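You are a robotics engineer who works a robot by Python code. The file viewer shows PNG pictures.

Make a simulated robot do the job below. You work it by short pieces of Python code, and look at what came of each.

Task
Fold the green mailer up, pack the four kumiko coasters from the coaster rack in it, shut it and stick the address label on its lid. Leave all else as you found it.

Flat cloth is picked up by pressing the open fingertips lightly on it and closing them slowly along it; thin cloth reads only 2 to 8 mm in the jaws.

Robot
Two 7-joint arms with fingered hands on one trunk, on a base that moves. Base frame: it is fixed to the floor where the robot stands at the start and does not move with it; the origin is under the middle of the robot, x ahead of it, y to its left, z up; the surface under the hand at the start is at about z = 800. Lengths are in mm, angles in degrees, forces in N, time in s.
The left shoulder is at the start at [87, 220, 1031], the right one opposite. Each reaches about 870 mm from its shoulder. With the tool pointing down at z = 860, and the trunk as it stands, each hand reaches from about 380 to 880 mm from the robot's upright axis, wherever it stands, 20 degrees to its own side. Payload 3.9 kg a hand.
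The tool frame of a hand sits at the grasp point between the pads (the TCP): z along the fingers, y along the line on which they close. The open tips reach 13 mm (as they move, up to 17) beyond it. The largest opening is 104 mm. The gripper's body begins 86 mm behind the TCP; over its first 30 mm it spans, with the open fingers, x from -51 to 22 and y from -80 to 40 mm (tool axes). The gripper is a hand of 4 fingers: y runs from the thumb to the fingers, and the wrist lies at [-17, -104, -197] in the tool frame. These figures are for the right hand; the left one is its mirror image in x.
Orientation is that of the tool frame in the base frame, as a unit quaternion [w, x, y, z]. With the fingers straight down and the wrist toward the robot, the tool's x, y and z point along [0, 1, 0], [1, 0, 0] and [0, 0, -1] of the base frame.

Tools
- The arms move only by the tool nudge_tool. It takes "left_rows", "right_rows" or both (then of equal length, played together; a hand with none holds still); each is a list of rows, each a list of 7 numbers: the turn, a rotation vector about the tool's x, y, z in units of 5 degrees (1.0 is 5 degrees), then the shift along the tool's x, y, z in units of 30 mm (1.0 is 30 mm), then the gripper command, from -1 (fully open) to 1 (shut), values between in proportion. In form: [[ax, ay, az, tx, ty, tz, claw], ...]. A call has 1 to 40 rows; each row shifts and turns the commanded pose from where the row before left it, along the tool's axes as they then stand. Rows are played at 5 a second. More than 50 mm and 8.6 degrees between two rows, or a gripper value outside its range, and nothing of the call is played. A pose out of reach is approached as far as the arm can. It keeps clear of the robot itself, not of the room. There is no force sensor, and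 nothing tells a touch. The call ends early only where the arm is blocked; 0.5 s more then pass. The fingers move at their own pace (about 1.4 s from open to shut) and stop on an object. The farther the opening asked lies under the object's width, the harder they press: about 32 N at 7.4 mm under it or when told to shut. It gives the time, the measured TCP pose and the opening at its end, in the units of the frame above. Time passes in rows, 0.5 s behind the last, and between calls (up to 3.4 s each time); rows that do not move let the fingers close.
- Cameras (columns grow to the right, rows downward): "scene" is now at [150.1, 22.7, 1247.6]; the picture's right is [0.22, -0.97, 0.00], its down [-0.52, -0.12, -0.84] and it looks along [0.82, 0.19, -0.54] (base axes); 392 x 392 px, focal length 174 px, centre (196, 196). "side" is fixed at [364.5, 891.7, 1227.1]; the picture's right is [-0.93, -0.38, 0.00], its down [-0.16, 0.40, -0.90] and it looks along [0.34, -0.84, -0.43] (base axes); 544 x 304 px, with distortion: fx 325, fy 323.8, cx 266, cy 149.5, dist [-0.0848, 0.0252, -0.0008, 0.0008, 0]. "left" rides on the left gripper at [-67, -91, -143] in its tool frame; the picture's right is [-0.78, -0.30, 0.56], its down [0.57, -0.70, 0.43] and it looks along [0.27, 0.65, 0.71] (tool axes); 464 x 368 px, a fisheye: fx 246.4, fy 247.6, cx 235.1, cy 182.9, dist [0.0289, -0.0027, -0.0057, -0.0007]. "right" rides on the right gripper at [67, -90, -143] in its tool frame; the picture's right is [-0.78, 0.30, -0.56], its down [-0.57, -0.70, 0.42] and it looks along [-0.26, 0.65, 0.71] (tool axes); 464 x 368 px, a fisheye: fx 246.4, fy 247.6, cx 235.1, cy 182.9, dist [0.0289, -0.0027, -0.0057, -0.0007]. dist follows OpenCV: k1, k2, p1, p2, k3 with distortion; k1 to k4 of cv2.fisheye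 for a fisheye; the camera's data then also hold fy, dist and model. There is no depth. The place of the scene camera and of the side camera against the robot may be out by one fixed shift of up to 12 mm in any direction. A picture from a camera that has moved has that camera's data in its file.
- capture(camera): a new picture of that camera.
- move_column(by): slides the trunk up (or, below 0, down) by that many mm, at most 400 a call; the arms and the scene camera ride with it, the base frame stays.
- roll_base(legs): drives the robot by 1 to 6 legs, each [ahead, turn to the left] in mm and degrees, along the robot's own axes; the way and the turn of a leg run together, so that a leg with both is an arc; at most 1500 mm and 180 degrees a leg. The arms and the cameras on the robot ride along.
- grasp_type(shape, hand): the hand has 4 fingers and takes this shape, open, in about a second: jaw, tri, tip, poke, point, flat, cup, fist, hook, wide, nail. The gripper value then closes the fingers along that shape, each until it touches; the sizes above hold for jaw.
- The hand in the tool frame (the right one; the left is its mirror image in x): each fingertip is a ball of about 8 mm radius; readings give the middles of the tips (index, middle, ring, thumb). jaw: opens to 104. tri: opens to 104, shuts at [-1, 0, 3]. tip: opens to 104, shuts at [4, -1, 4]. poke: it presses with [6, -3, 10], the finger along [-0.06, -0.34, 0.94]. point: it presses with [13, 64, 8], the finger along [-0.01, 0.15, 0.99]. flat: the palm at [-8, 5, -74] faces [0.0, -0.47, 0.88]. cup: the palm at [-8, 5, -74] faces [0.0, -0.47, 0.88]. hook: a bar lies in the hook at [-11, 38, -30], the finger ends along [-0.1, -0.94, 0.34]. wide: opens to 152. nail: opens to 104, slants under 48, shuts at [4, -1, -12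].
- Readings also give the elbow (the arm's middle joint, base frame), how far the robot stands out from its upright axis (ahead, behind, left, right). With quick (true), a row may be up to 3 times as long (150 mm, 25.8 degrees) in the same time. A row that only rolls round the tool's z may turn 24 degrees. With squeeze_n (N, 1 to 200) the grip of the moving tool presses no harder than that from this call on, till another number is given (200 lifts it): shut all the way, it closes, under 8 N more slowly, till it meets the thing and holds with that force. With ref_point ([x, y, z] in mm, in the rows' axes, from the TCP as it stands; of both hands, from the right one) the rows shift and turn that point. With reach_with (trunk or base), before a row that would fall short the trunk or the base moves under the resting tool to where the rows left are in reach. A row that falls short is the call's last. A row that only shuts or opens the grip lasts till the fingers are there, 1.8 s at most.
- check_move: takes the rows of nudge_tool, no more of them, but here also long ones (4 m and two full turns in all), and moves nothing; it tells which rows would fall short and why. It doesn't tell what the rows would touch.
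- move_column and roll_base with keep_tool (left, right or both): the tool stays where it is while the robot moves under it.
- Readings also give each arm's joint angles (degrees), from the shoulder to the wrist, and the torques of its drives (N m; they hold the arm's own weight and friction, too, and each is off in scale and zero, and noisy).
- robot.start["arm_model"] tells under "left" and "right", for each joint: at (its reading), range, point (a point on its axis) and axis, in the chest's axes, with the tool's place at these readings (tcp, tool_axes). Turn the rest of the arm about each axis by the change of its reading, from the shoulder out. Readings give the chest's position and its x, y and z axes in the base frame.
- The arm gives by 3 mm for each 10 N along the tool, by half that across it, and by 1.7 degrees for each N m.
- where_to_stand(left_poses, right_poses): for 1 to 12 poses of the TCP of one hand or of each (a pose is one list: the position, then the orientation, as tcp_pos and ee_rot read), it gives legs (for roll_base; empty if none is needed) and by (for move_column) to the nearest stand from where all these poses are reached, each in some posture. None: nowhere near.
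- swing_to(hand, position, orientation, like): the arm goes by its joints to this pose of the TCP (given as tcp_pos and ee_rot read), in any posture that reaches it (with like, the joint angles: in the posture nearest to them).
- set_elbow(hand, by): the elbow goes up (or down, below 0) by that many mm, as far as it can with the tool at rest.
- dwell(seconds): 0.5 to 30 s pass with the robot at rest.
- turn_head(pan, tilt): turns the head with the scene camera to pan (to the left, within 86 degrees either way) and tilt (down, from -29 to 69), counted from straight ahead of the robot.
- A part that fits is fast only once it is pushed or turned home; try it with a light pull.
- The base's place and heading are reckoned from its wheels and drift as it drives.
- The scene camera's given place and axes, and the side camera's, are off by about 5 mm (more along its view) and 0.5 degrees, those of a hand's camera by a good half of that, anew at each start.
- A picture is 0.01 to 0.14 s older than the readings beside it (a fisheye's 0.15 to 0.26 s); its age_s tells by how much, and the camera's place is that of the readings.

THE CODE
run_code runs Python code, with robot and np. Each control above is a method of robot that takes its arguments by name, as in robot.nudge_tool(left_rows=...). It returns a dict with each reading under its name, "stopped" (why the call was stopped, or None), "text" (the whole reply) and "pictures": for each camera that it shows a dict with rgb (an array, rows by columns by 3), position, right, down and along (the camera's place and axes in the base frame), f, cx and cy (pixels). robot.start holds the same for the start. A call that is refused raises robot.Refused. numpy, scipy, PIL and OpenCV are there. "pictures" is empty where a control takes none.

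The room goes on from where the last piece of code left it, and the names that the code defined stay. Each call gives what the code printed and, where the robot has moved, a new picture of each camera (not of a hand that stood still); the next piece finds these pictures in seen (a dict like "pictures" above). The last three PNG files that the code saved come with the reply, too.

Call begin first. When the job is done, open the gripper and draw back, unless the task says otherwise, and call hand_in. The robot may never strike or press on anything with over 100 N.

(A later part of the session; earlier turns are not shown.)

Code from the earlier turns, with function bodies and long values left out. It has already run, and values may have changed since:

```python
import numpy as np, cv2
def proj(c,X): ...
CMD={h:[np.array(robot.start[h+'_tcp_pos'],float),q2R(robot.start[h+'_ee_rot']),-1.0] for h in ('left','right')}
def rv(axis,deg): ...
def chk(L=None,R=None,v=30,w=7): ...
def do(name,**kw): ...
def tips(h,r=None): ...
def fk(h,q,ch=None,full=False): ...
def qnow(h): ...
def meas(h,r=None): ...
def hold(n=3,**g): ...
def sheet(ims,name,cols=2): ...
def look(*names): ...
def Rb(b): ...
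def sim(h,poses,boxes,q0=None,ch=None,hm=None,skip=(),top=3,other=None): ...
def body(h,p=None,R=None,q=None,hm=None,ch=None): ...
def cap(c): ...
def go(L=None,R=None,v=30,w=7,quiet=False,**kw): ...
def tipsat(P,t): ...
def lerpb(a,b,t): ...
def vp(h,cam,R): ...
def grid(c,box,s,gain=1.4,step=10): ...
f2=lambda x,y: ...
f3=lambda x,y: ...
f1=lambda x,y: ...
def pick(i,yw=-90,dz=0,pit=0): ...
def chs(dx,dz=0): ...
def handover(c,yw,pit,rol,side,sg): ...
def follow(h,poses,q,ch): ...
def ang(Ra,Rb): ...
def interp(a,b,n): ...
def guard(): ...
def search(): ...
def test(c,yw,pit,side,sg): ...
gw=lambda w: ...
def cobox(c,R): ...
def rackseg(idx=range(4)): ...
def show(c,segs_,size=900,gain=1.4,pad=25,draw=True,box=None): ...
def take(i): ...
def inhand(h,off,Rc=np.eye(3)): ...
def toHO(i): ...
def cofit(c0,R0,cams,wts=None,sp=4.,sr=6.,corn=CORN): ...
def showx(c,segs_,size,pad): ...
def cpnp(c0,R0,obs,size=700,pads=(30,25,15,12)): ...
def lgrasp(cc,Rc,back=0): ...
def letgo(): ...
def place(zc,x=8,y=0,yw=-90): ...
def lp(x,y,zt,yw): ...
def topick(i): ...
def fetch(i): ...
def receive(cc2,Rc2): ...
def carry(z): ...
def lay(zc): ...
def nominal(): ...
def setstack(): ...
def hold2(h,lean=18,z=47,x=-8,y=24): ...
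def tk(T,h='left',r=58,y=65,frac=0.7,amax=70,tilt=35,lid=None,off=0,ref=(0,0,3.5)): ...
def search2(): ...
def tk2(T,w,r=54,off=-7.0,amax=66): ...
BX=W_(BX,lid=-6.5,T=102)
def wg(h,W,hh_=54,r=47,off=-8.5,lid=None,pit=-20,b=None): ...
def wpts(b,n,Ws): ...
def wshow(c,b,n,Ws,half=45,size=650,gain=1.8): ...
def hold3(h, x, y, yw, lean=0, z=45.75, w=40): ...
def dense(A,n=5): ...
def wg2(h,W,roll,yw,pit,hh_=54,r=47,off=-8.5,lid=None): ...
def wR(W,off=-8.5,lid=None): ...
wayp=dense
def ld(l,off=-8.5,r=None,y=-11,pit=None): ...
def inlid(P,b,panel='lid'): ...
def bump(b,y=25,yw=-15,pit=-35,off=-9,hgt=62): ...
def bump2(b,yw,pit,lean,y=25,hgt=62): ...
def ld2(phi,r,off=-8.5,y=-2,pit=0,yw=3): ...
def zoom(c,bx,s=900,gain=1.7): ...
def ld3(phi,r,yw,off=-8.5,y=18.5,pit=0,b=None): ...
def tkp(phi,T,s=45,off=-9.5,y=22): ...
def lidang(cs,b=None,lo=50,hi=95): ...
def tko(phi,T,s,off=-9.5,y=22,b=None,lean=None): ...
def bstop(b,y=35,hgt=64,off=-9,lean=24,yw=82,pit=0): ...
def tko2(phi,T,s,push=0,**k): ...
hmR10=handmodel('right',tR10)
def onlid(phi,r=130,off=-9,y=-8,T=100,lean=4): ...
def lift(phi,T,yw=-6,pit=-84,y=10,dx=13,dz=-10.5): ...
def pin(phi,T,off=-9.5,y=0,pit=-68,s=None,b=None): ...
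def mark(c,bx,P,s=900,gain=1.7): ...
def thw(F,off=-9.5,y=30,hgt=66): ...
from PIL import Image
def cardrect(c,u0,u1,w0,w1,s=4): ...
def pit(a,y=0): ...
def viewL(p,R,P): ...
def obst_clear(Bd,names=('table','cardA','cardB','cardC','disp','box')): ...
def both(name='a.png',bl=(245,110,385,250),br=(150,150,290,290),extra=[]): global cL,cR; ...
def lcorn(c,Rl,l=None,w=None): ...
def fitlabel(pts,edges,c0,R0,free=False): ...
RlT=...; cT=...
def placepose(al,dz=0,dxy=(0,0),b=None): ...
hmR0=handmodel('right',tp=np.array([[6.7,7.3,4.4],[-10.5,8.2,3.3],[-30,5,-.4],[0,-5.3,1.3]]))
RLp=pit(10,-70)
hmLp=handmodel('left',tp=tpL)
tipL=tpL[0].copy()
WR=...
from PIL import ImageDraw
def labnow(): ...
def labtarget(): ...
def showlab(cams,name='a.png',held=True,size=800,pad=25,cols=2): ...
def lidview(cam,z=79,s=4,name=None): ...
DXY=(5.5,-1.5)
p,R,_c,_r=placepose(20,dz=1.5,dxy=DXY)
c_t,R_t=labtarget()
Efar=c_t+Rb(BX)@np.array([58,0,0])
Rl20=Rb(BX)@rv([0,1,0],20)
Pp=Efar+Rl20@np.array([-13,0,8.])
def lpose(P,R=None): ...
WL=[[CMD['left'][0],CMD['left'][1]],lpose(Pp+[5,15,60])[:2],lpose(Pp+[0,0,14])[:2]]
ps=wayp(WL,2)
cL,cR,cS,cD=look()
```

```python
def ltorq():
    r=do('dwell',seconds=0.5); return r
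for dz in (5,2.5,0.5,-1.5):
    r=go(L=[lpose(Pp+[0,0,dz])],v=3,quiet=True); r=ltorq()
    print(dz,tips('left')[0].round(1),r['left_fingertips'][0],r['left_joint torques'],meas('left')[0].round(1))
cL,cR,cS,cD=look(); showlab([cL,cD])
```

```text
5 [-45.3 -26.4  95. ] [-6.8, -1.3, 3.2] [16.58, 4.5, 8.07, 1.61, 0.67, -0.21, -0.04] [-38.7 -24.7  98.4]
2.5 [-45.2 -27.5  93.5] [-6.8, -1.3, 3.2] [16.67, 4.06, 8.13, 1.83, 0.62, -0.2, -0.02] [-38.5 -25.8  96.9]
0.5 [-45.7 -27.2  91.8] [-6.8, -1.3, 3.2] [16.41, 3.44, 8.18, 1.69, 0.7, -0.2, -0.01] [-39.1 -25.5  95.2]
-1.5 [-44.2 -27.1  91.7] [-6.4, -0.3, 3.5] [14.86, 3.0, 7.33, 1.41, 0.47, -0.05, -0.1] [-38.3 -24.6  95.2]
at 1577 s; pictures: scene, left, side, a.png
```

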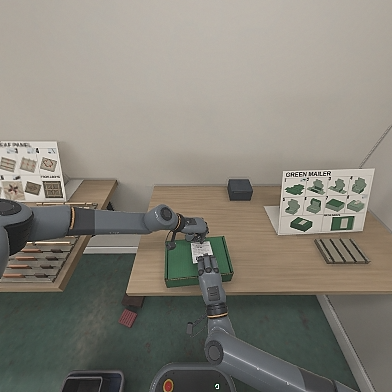

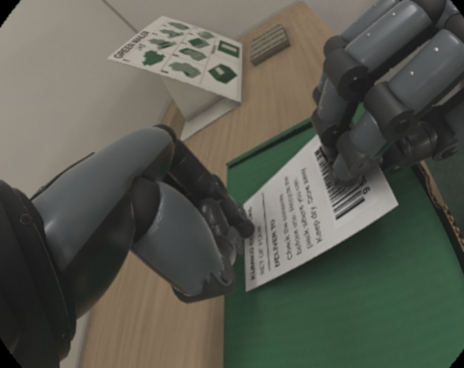

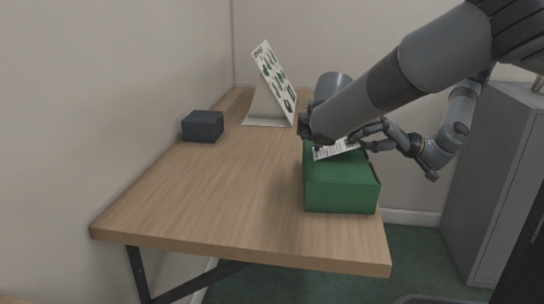

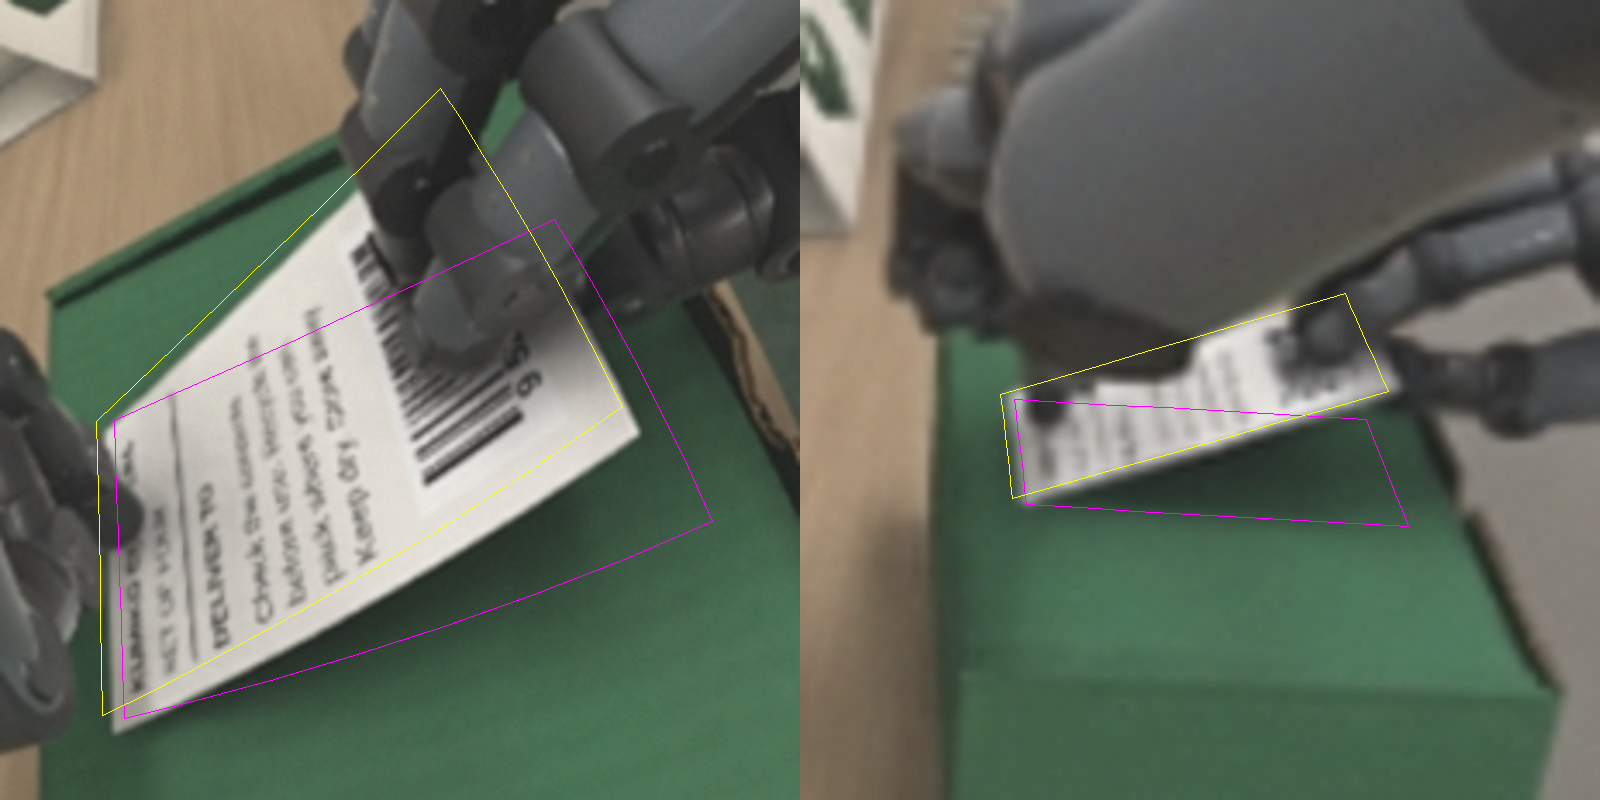

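```python
pR,RR=CMD['right'][0].copy(),CMD['right'][1].copy()
g14=gw(14)
r=go(R=[[pR+RR[:,1]*3,RR,g14]],v=5)
hold(3,right=g14)
r=go(L=[lpose(Pp+[0,0,-2.2])],v=3,quiet=True); r=ltorq()
print(tips('left')[0].round(1),r['left_fingertips'][0],r['left_joint torques'],tips('right').round(1))
cL,cR,cS,cD=look(); showlab([cL,cR,cS,cD],held=True)
```

```text
right p [-129.   -30.7  117.2] err [ 0.   0.8 -1.1] rot 0.2 w 2.7 q [-1, 35, -66, 113, 76, 64, -75]
right w 14.2 [[7.5, 15.5, 3.7], [-11.0, 13.6, 4.5], [-31.4, 15.4, 0.4], [0.4, -15.7, 2.1]]
[-44.8 -27.4  89.9] [-6.4, -0.3, 3.5] [14.19, 2.9, 6.63, 2.06, 0.41, 0.3, -0.08] [[-121.7  -20.6  129.7]
 [-119.3  -39.   129.7]
 [-120.2  -59.2  134.9]
 [-131.8  -32.1  101.6]]
at 1581 s; pictures: scene, right, side, a.png
```

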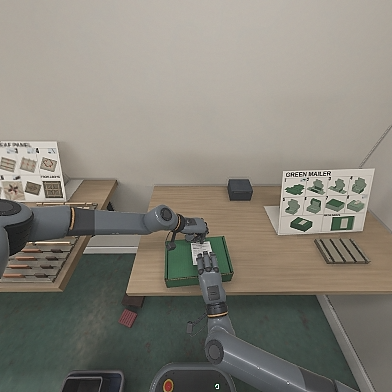

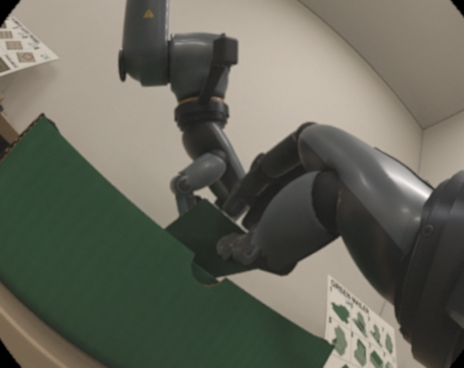

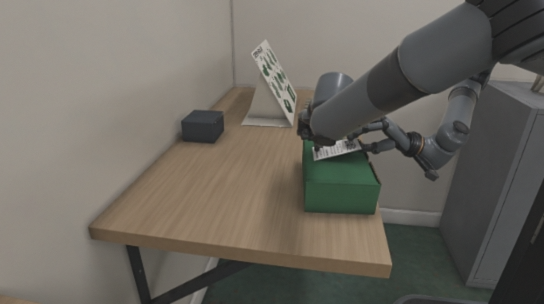

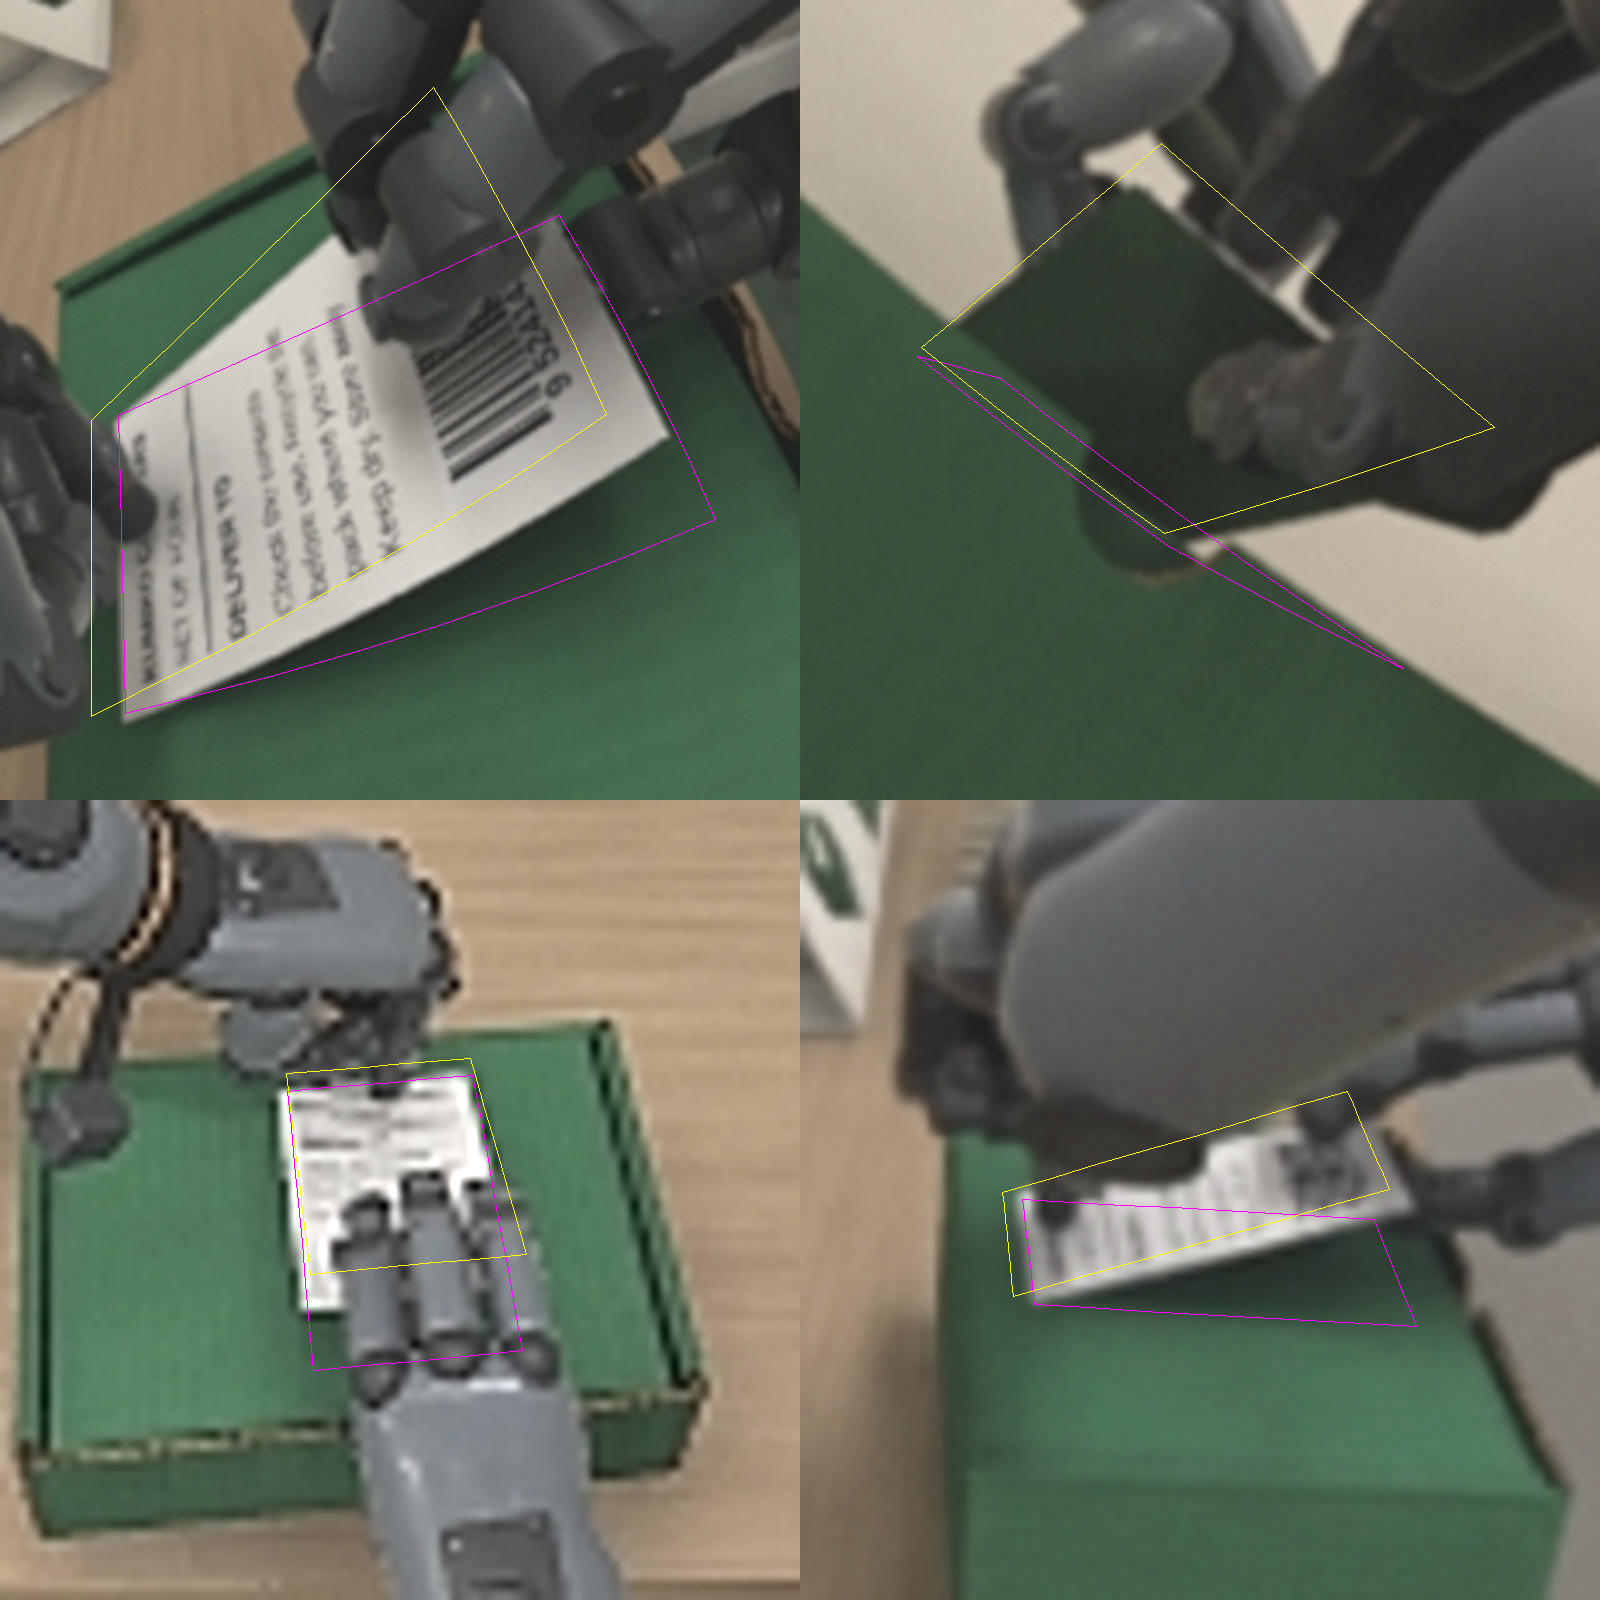

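```python
pR=CMD['right'][0].copy(); ex=Rb(BX)[:,0]
r=go(R=[[pR-ex*14+[0,0,1],RR,g14]],v=4)
r=ltorq(); print(tips('left')[0].round(1),r['left_fingertips'][0],r['left_joint torques'])
cL,cD=cap('left'),cap('side'); showlab([cL,cD],'b.png',held=False)
r=go(R=[[pR-ex*26+[0,0,1],RR,g14],[pR-ex*48+[0,0,3],RR,g14]],L=[lpose(Pp+[0,0,-3.5]),lpose(Pp+[0,0,-6])],v=4)
r=ltorq(); print(tips('left')[0].round(1),r['left_fingertips'][0],r['left_joint torques'])
cL,cR,cS,cD=look(); showlab([cL,cR,cS,cD],held=False)
```

```text
right p [-143.1  -34.   119.3] err [-0.1 -1.2 -0. ] rot 0.2 w 14.5 q [-3, 36, -66, 114, 75, 65, -76]
[-44.4 -29.5  89.2] [-6.7, 1.5, 4.4] [14.86, 2.68, 6.94, 2.15, 0.5, 0.04, -0.09]
left p [-38.9 -25.3  90.6] err [ 0.3 -1.3  1.3] rot 0.2 w 0.0 q [71, 46, -103, 84, -36, 12, 111]
right p [-177.2  -36.1  121.6] err [-0.4  0.2  0.3] rot 0.2 w 14.5 q [-6, 38, -69, 117, 72, 67, -76]
[-44.5 -29.5  88.8] [-6.7, 2.0, 2.5] [15.08, 3.9, 6.95, 1.86, 0.49, -0.15, -0.06]
at 1586 s; pictures: scene, right, left, side, b.png, a.png
```

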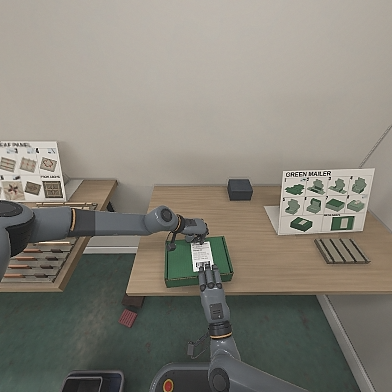

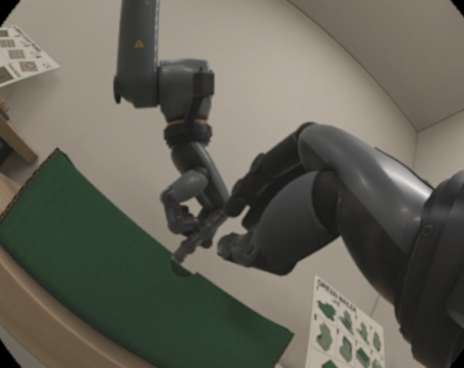

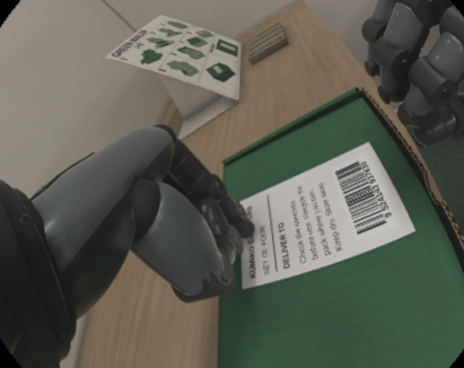

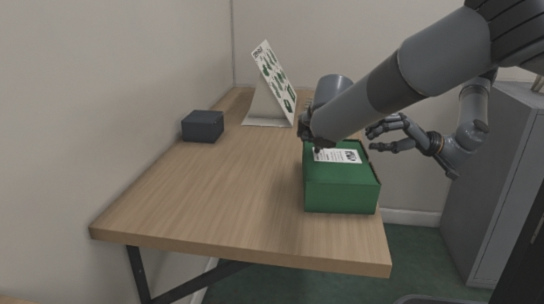

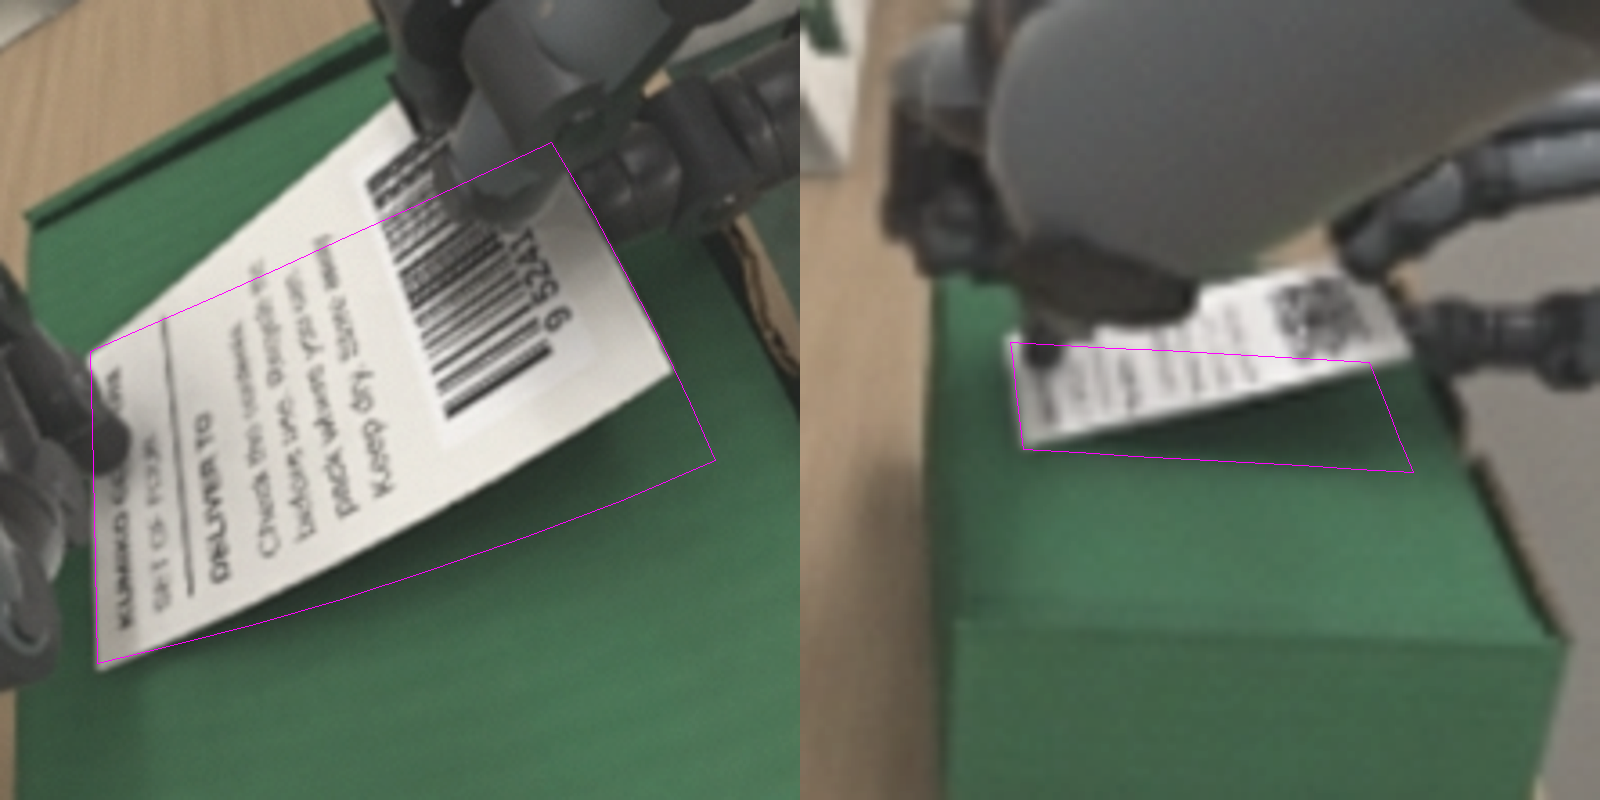

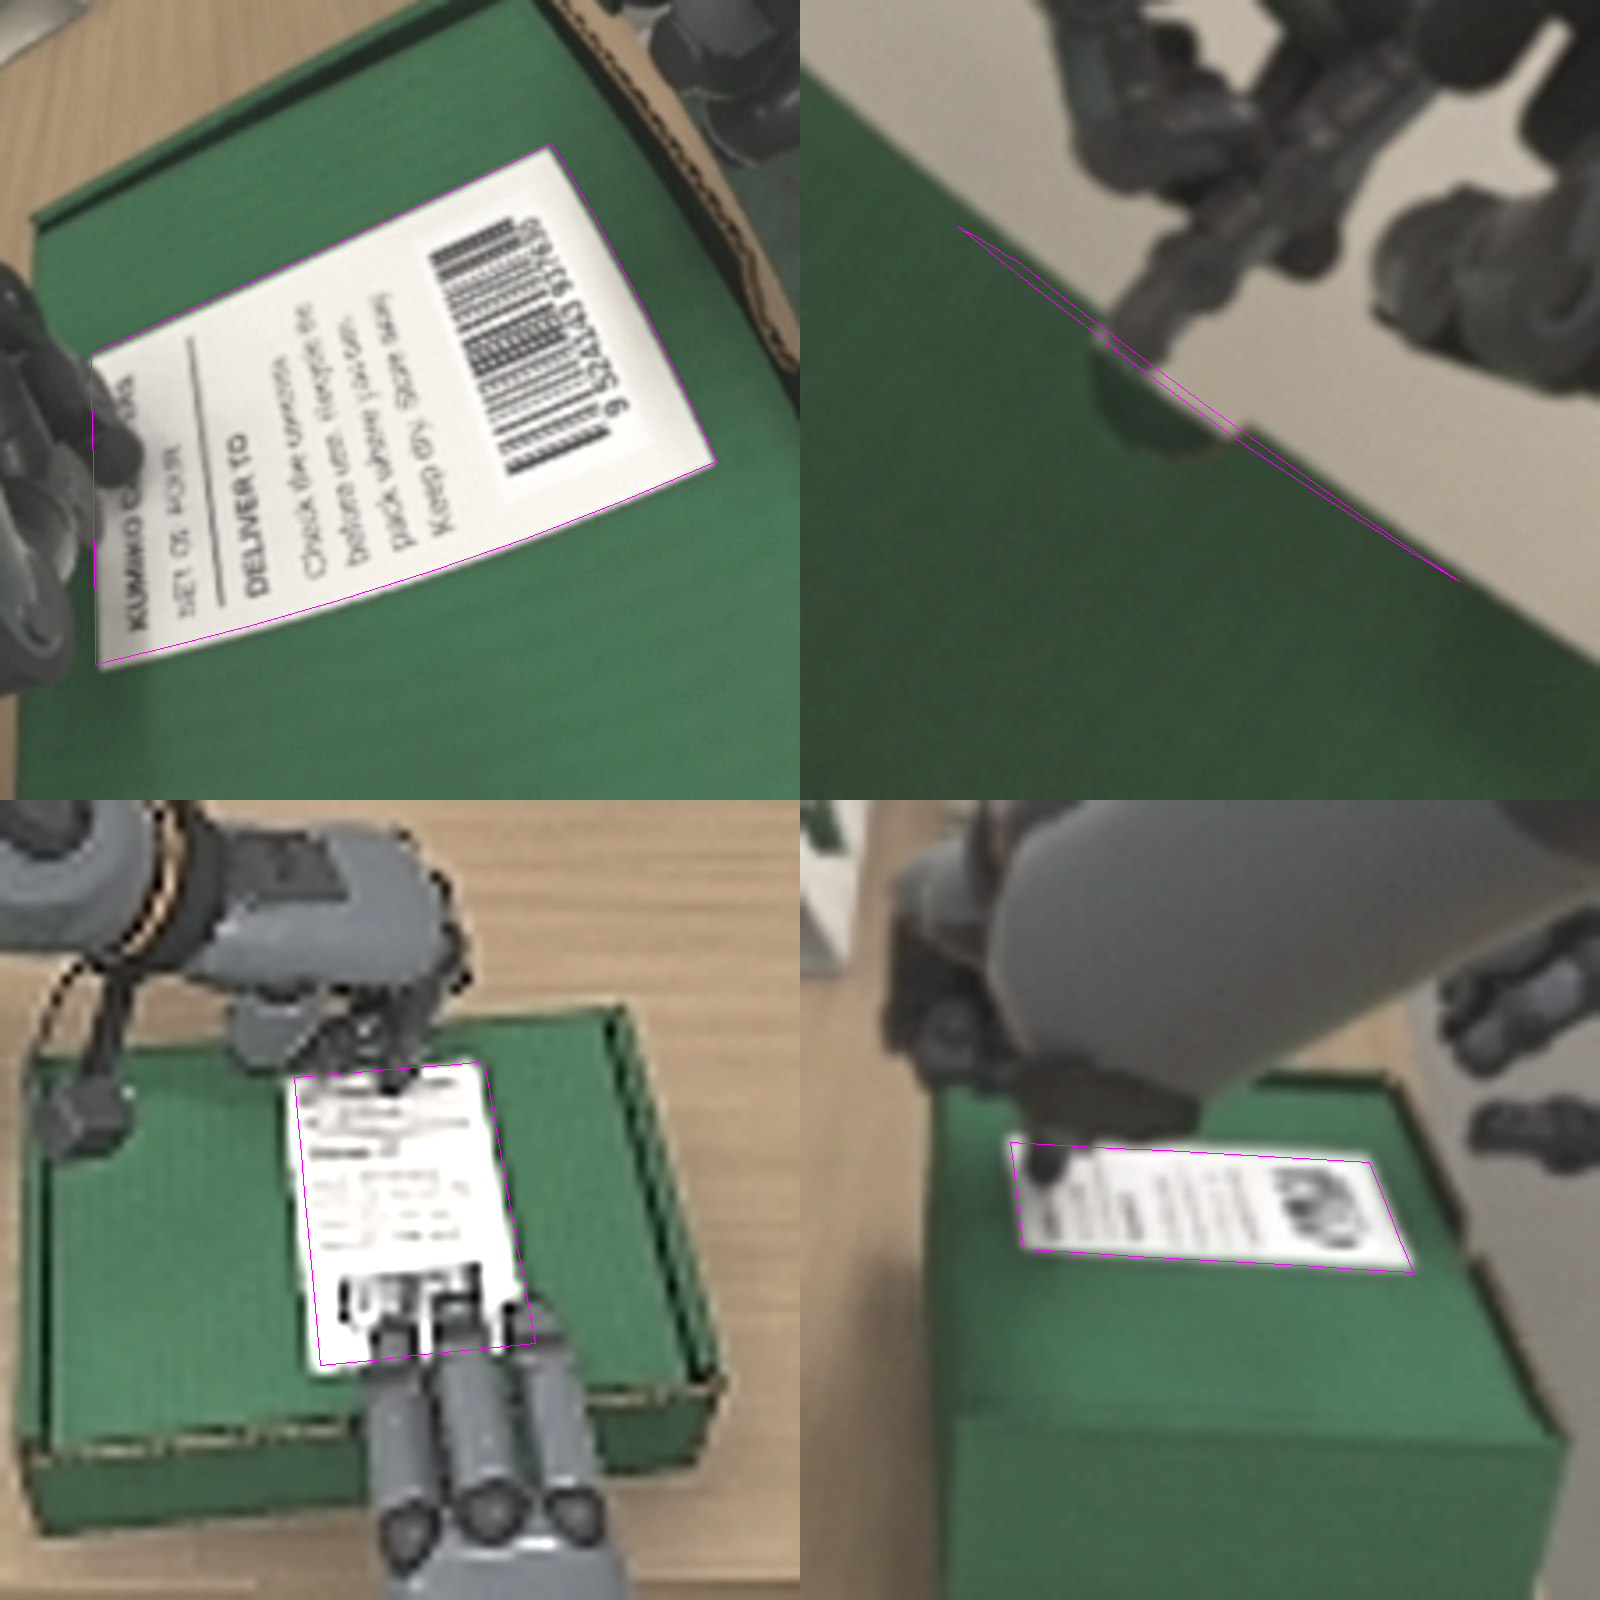

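```python
pR2=CMD['right'][0]+np.array([-55,-25,10.])
r=chk(R=[[pR2,RR,g14]]); print(r['text'][:40])
r=go(R=[[pR2,RR,g14]],v=15)
RLq=pit(20,-70)
def onlabel(u,v,h):
    P=c_t+Rb(BX)@np.array([u,v,0.]); P[2]=87.3+u*0.026+h; return P
r=go(L=[lpose(Pp+[0,0,10])],v=5,quiet=True)
r=go(L=[lpose(onlabel(0,0,12),RLq)],v=15)
r=ltorq(); t0=np.array(r['left_joint torques']); print(t0,r['left_fingertips'][0])
for h in (2,-1,-3,-5,-7):
    go(L=[lpose(onlabel(0,0,h),RLq)],v=3,quiet=True); r=ltorq(); dt=np.array(r['left_joint torques'])-t0
    print(h,tips('left')[0].round(1),r['left_fingertips'][0],dt.round(1))
    if dt[0]<-5: break
cL,cR,cS,cD=look(); showlab([cL,cR],held=False)
```

```text
every row is in reach
right fingertips at the last pose, as now bent (base frame): [[354.0, 106.0, 944.0], [361.0, 88.0, 945.0], [364.0, 68.0, 949.0], [348.0, 92.0, 916.0]]
every row is in reach
right fingertips a
right p [-232.6  -60.7  130.9] err [-0.9  0.6 -0.4] rot 0.3 w 14.5 q [-11, 45, -73, 124, 67, 72, -76]
left p [-89.4 -30.4  99.9] err [-1.7 -2.  -2.9] rot 0.2 w 0.0 q [54, 53, -90, 97, -39, 6, 101]
[13.86  3.4   8.03  4.2   0.49 -0.11 -0.04] [-7.7, -0.1, 2.8]
2 [-96.8 -32.8  89.2] [-7.7, -0.1, 2.8] [ 0.3  0.7  0.3 -0.  -0.   0.   0.1]
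-1 [-94.4 -32.1  86.4] [-7.7, -0.1, 2.8] [ 0.2  0.4  0.3 -0.2 -0.1  0.1  0. ]
-3 [-95.9 -32.4  86.3] [-7.7, -0.1, 2.8] [-1.2 -0.1 -1.7 -0.3 -0.3  0.2  0. ]
-5 [-94.9 -32.7  85.6] [-7.0, -0.5, 2.1] [-2.6 -0.3 -2.4 -0.9 -0.4  0.2 -0.1]
-7 [-94.9 -32.7  85.6] [-7.0, -0.5, 2.1] [-3.5  0.2 -4.  -1.6 -0.6  0.2 -0.1]
at 1597 s; pictures: scene, right, left, side, a.png
```

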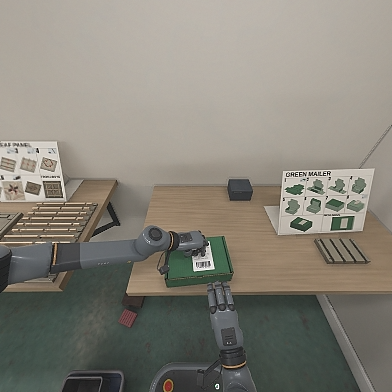

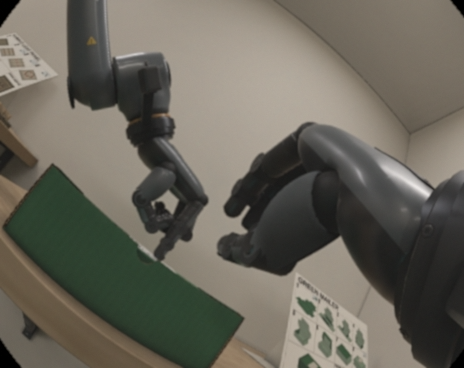

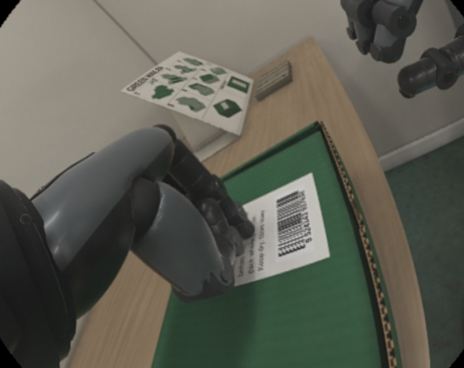

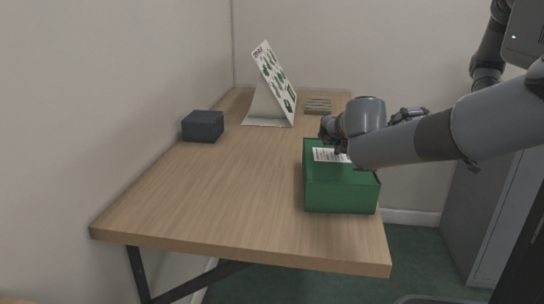

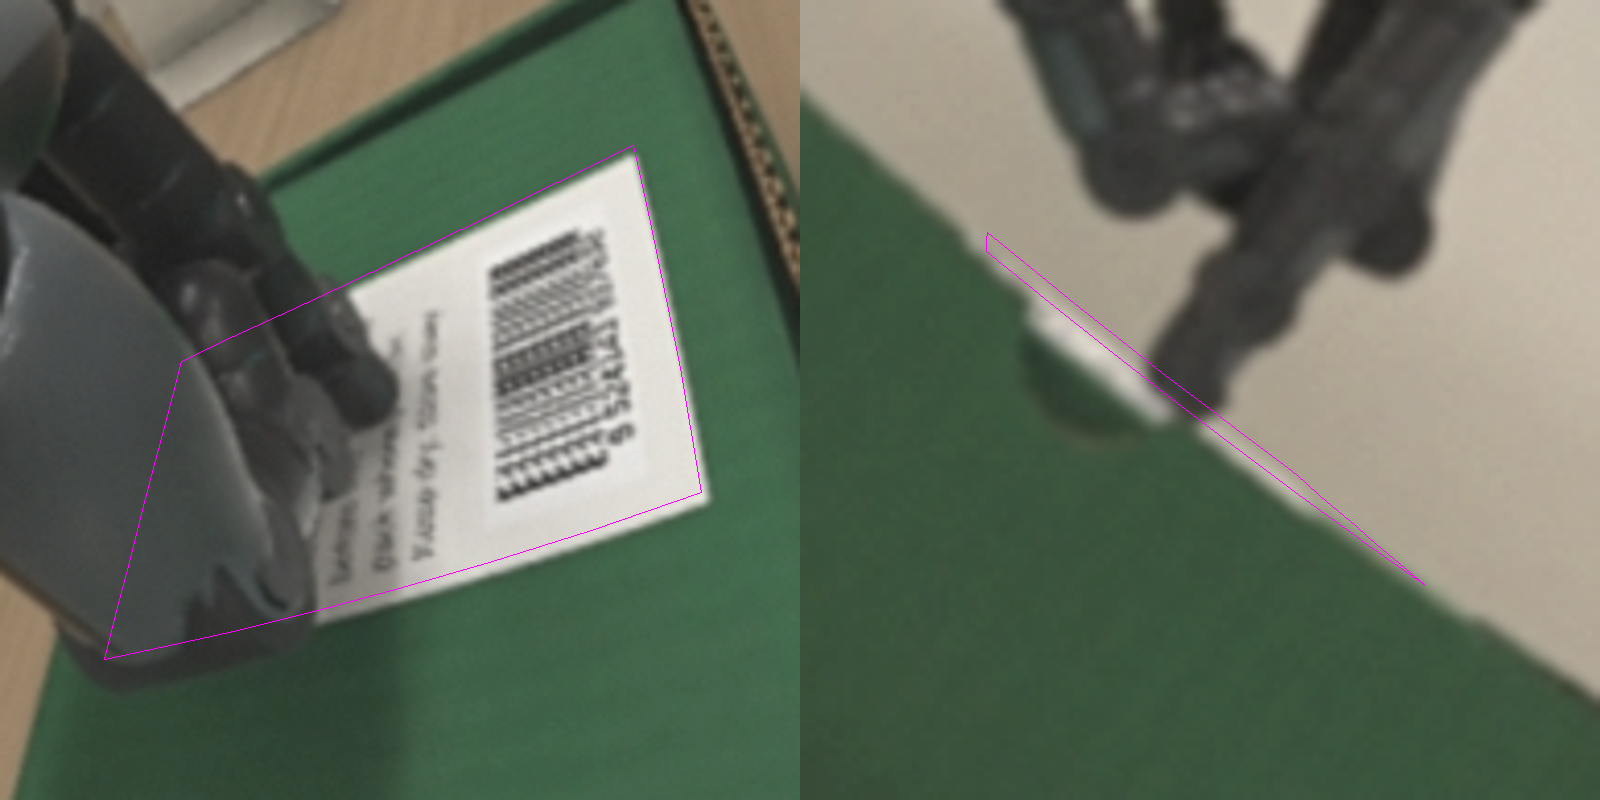

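```python
def fzest(dt,h='left'):
    q=qnow(h); p0=fk(h,q)[0]; J=np.array([(fk(h,q+np.eye(7)[i]*.1)[0]-p0)/np.radians(.1)/1000 for i in range(7)])
    j=J[:,2]; return float(-(j@dt)/(j@j))
print('F',fzest(dt))
GP=[(u,v) for i,u in enumerate((45,15,-15,-45)) for v in ((26,0,-26) if i%2==0 else (-26,0,26))]
ps=[lpose(onlabel(u,v,-5),RLq)[:2] for u,v in GP]
_=sim('left',ps,[BX]*len(ps),hm=hmLp,top=2,skip=('lid',),other=body('right',CMD['right'][0],CMD['right'][1],hm=hmR10))
```

```text
F 8.609473499842332
  [50, 51, -82, 86, -36, 16, 94] m57  [('fore-OL', 88), ('fore-SL', 88)] [('t0-B', 23), ('f0-B', 24)] ('cam', 'f0', 151)
  [52, 47, -85, 85, -35, 14, 95] m59  [('fore-OL', 71), ('fore-SL', 71)] [('t0-B', 23), ('f0-B', 24)] ('cam', 'f0', 130)
  [55, 44, -88, 83, -33, 12, 96] m59  [('fore-OL', 57), ('fore-SL', 57)] [('t0-B', 23), ('f0-B', 24)] ('cam', 'f0', 110)
  [56, 46, -91, 90, -33, 7, 96] m54  [('fore-OL', 57), ('fore-SL', 57)] [('f2-B', 34), ('t0-stack', 36)] ('cam', 'f0', 93)
  [53, 50, -89, 92, -32, 9, 92] m51  [('fore-OL', 70), ('fore-SL', 70)] [('f2-B', 34), ('t0-stack', 36)] ('cam', 'f0', 115)
  [50, 54, -87, 94, -31, 11, 90] m50  [('fore-OL', 86), ('fore-SL', 86)] [('f2-B', 34), ('t0-stack', 36)] ('palm', 't0', 130)
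  [49, 56, -88, 100, -32, 6, 90] m44  [('fore-OL', 86), ('fore-SL', 86)] [('t0-stack', 35), ('th-T', 39)] ('palm', 't0', 102)
  [53, 52, -92, 98, -30, 4, 90] m45  [('fore-OL', 68), ('fore-SL', 68)] [('t0-stack', 35), ('th-T', 39)] ('th', 't0', 97)
  [56, 48, -94, 97, -26, 1, 89] m46  [('fore-OL', 55), ('fore-SL', 55)] [('t0-stack', 35), ('th-T', 39)] ('cam', 'f0', 79)
  [55, 50, -96, 103, -23, -4, 84] m40  [('fore-OL', 54), ('fore-SL', 54)] [('th-T', 15), ('t0-T', 18)] ('th', 't0', 58)
  [52, 54, -94, 105, -22, -2, 81] m38  [('fore-OL', 67), ('fore-SL', 67)] [('th-T', 15), ('t0-T', 18)] ('palm', 't0', 68)
  [49, 58, -92, 107, -22, 0, 79] m36  [('fore-OL', 83), ('fore-SL', 84)] [('th-T', 15), ('t0-T', 18)] ('f0', 't0', 73)
at 1597 s; pictures: none, as the robot has not moved
```

```python
go(L=[lpose(onlabel(0,0,10),RLq)],v=4,quiet=True)
for u,v in GP:
    go(L=[lpose(onlabel(u,v,9),RLq)],v=12,quiet=True); r=ltorq(); t0=np.array(r['left_joint torques'])
    go(L=[lpose(onlabel(u,v,0),RLq)],v=4,quiet=True)
    for h in (-7,-9):
        rr=go(L=[lpose(onlabel(u,v,h),RLq)],v=2.5,quiet=True); r=ltorq(); F=fzest(np.array(r['left_joint torques'])-t0)
        if F>9: break
    t=tips('left')[0]; print((u,v),h,(Rb(BX).T@(t-c_t))[:2].round(1),t[2].round(1),'F',round(F,1),r['left_fingertips'][0])
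    go(L=[lpose(onlabel(u,v,9),RLq)],v=5,quiet=True)
    if F>25: break
r=go(L=[lpose(onlabel(-20,20,60),RLq),[np.array([0,50,190.]),RLp,CMD['left'][2]]],v=20)
do('dwell',seconds=0.7)
cL,cR,cS,cD=look(); showlab([cL,cR,cS,cD],held=False); lidview(cL).save('b.png')
```

```text
(45, 26) -9 [43.6 23.5] 87.0 F 10.4 [-6.7, 1.4, 3.0]
(45, 0) -9 [42.7  0. ] 86.2 F 8.9 [-7.4, -1.0, 2.5]
(45, -26) -9 [ 44.  -25.9] 85.0 F 9.7 [-6.5, -0.9, 3.1]
(15, -26) -9 [ 14.  -26.7] 84.2 F 9.8 [-7.1, -0.7, 3.0]
(15, 0) -7 [13.4 -2.3] 86.1 F 11.9 [-7.2, 0.9, 2.7]
(15, 26) -7 [14.5 25.4] 85.8 F 9.4 [-7.4, -1.4, 2.9]
(-15, 26) -9 [-16.3  25.5] 82.9 F 9.9 [-6.5, -1.1, 3.7]
(-15, 0) -9 [-15.8  -0.4] 84.2 F 10.3 [-7.0, -0.5, 3.2]
(-15, -26) -9 [-15.2 -27.7] 83.6 F 11.1 [-7.0, -0.5, 3.2]
(-45, -26) -9 [-46.4 -27.6] 82.7 F 9.9 [-7.0, -0.5, 3.2]
(-45, 0) -7 [-45.7  -1. ] 82.8 F 9.0 [-7.1, -0.7, 2.7]
(-45, 26) -9 [-47.6  25.1] 82.0 F 12.3 [-7.1, -0.9, 2.8]
left p [ -1.3  51.2 188.2] err [-1.3  1.2 -1.8] rot 0.4 w 0.0 q [77, 60, -99, 88, -34, 26, 111]
at 1672 s; pictures: scene, left, side, a.png, b.png
```

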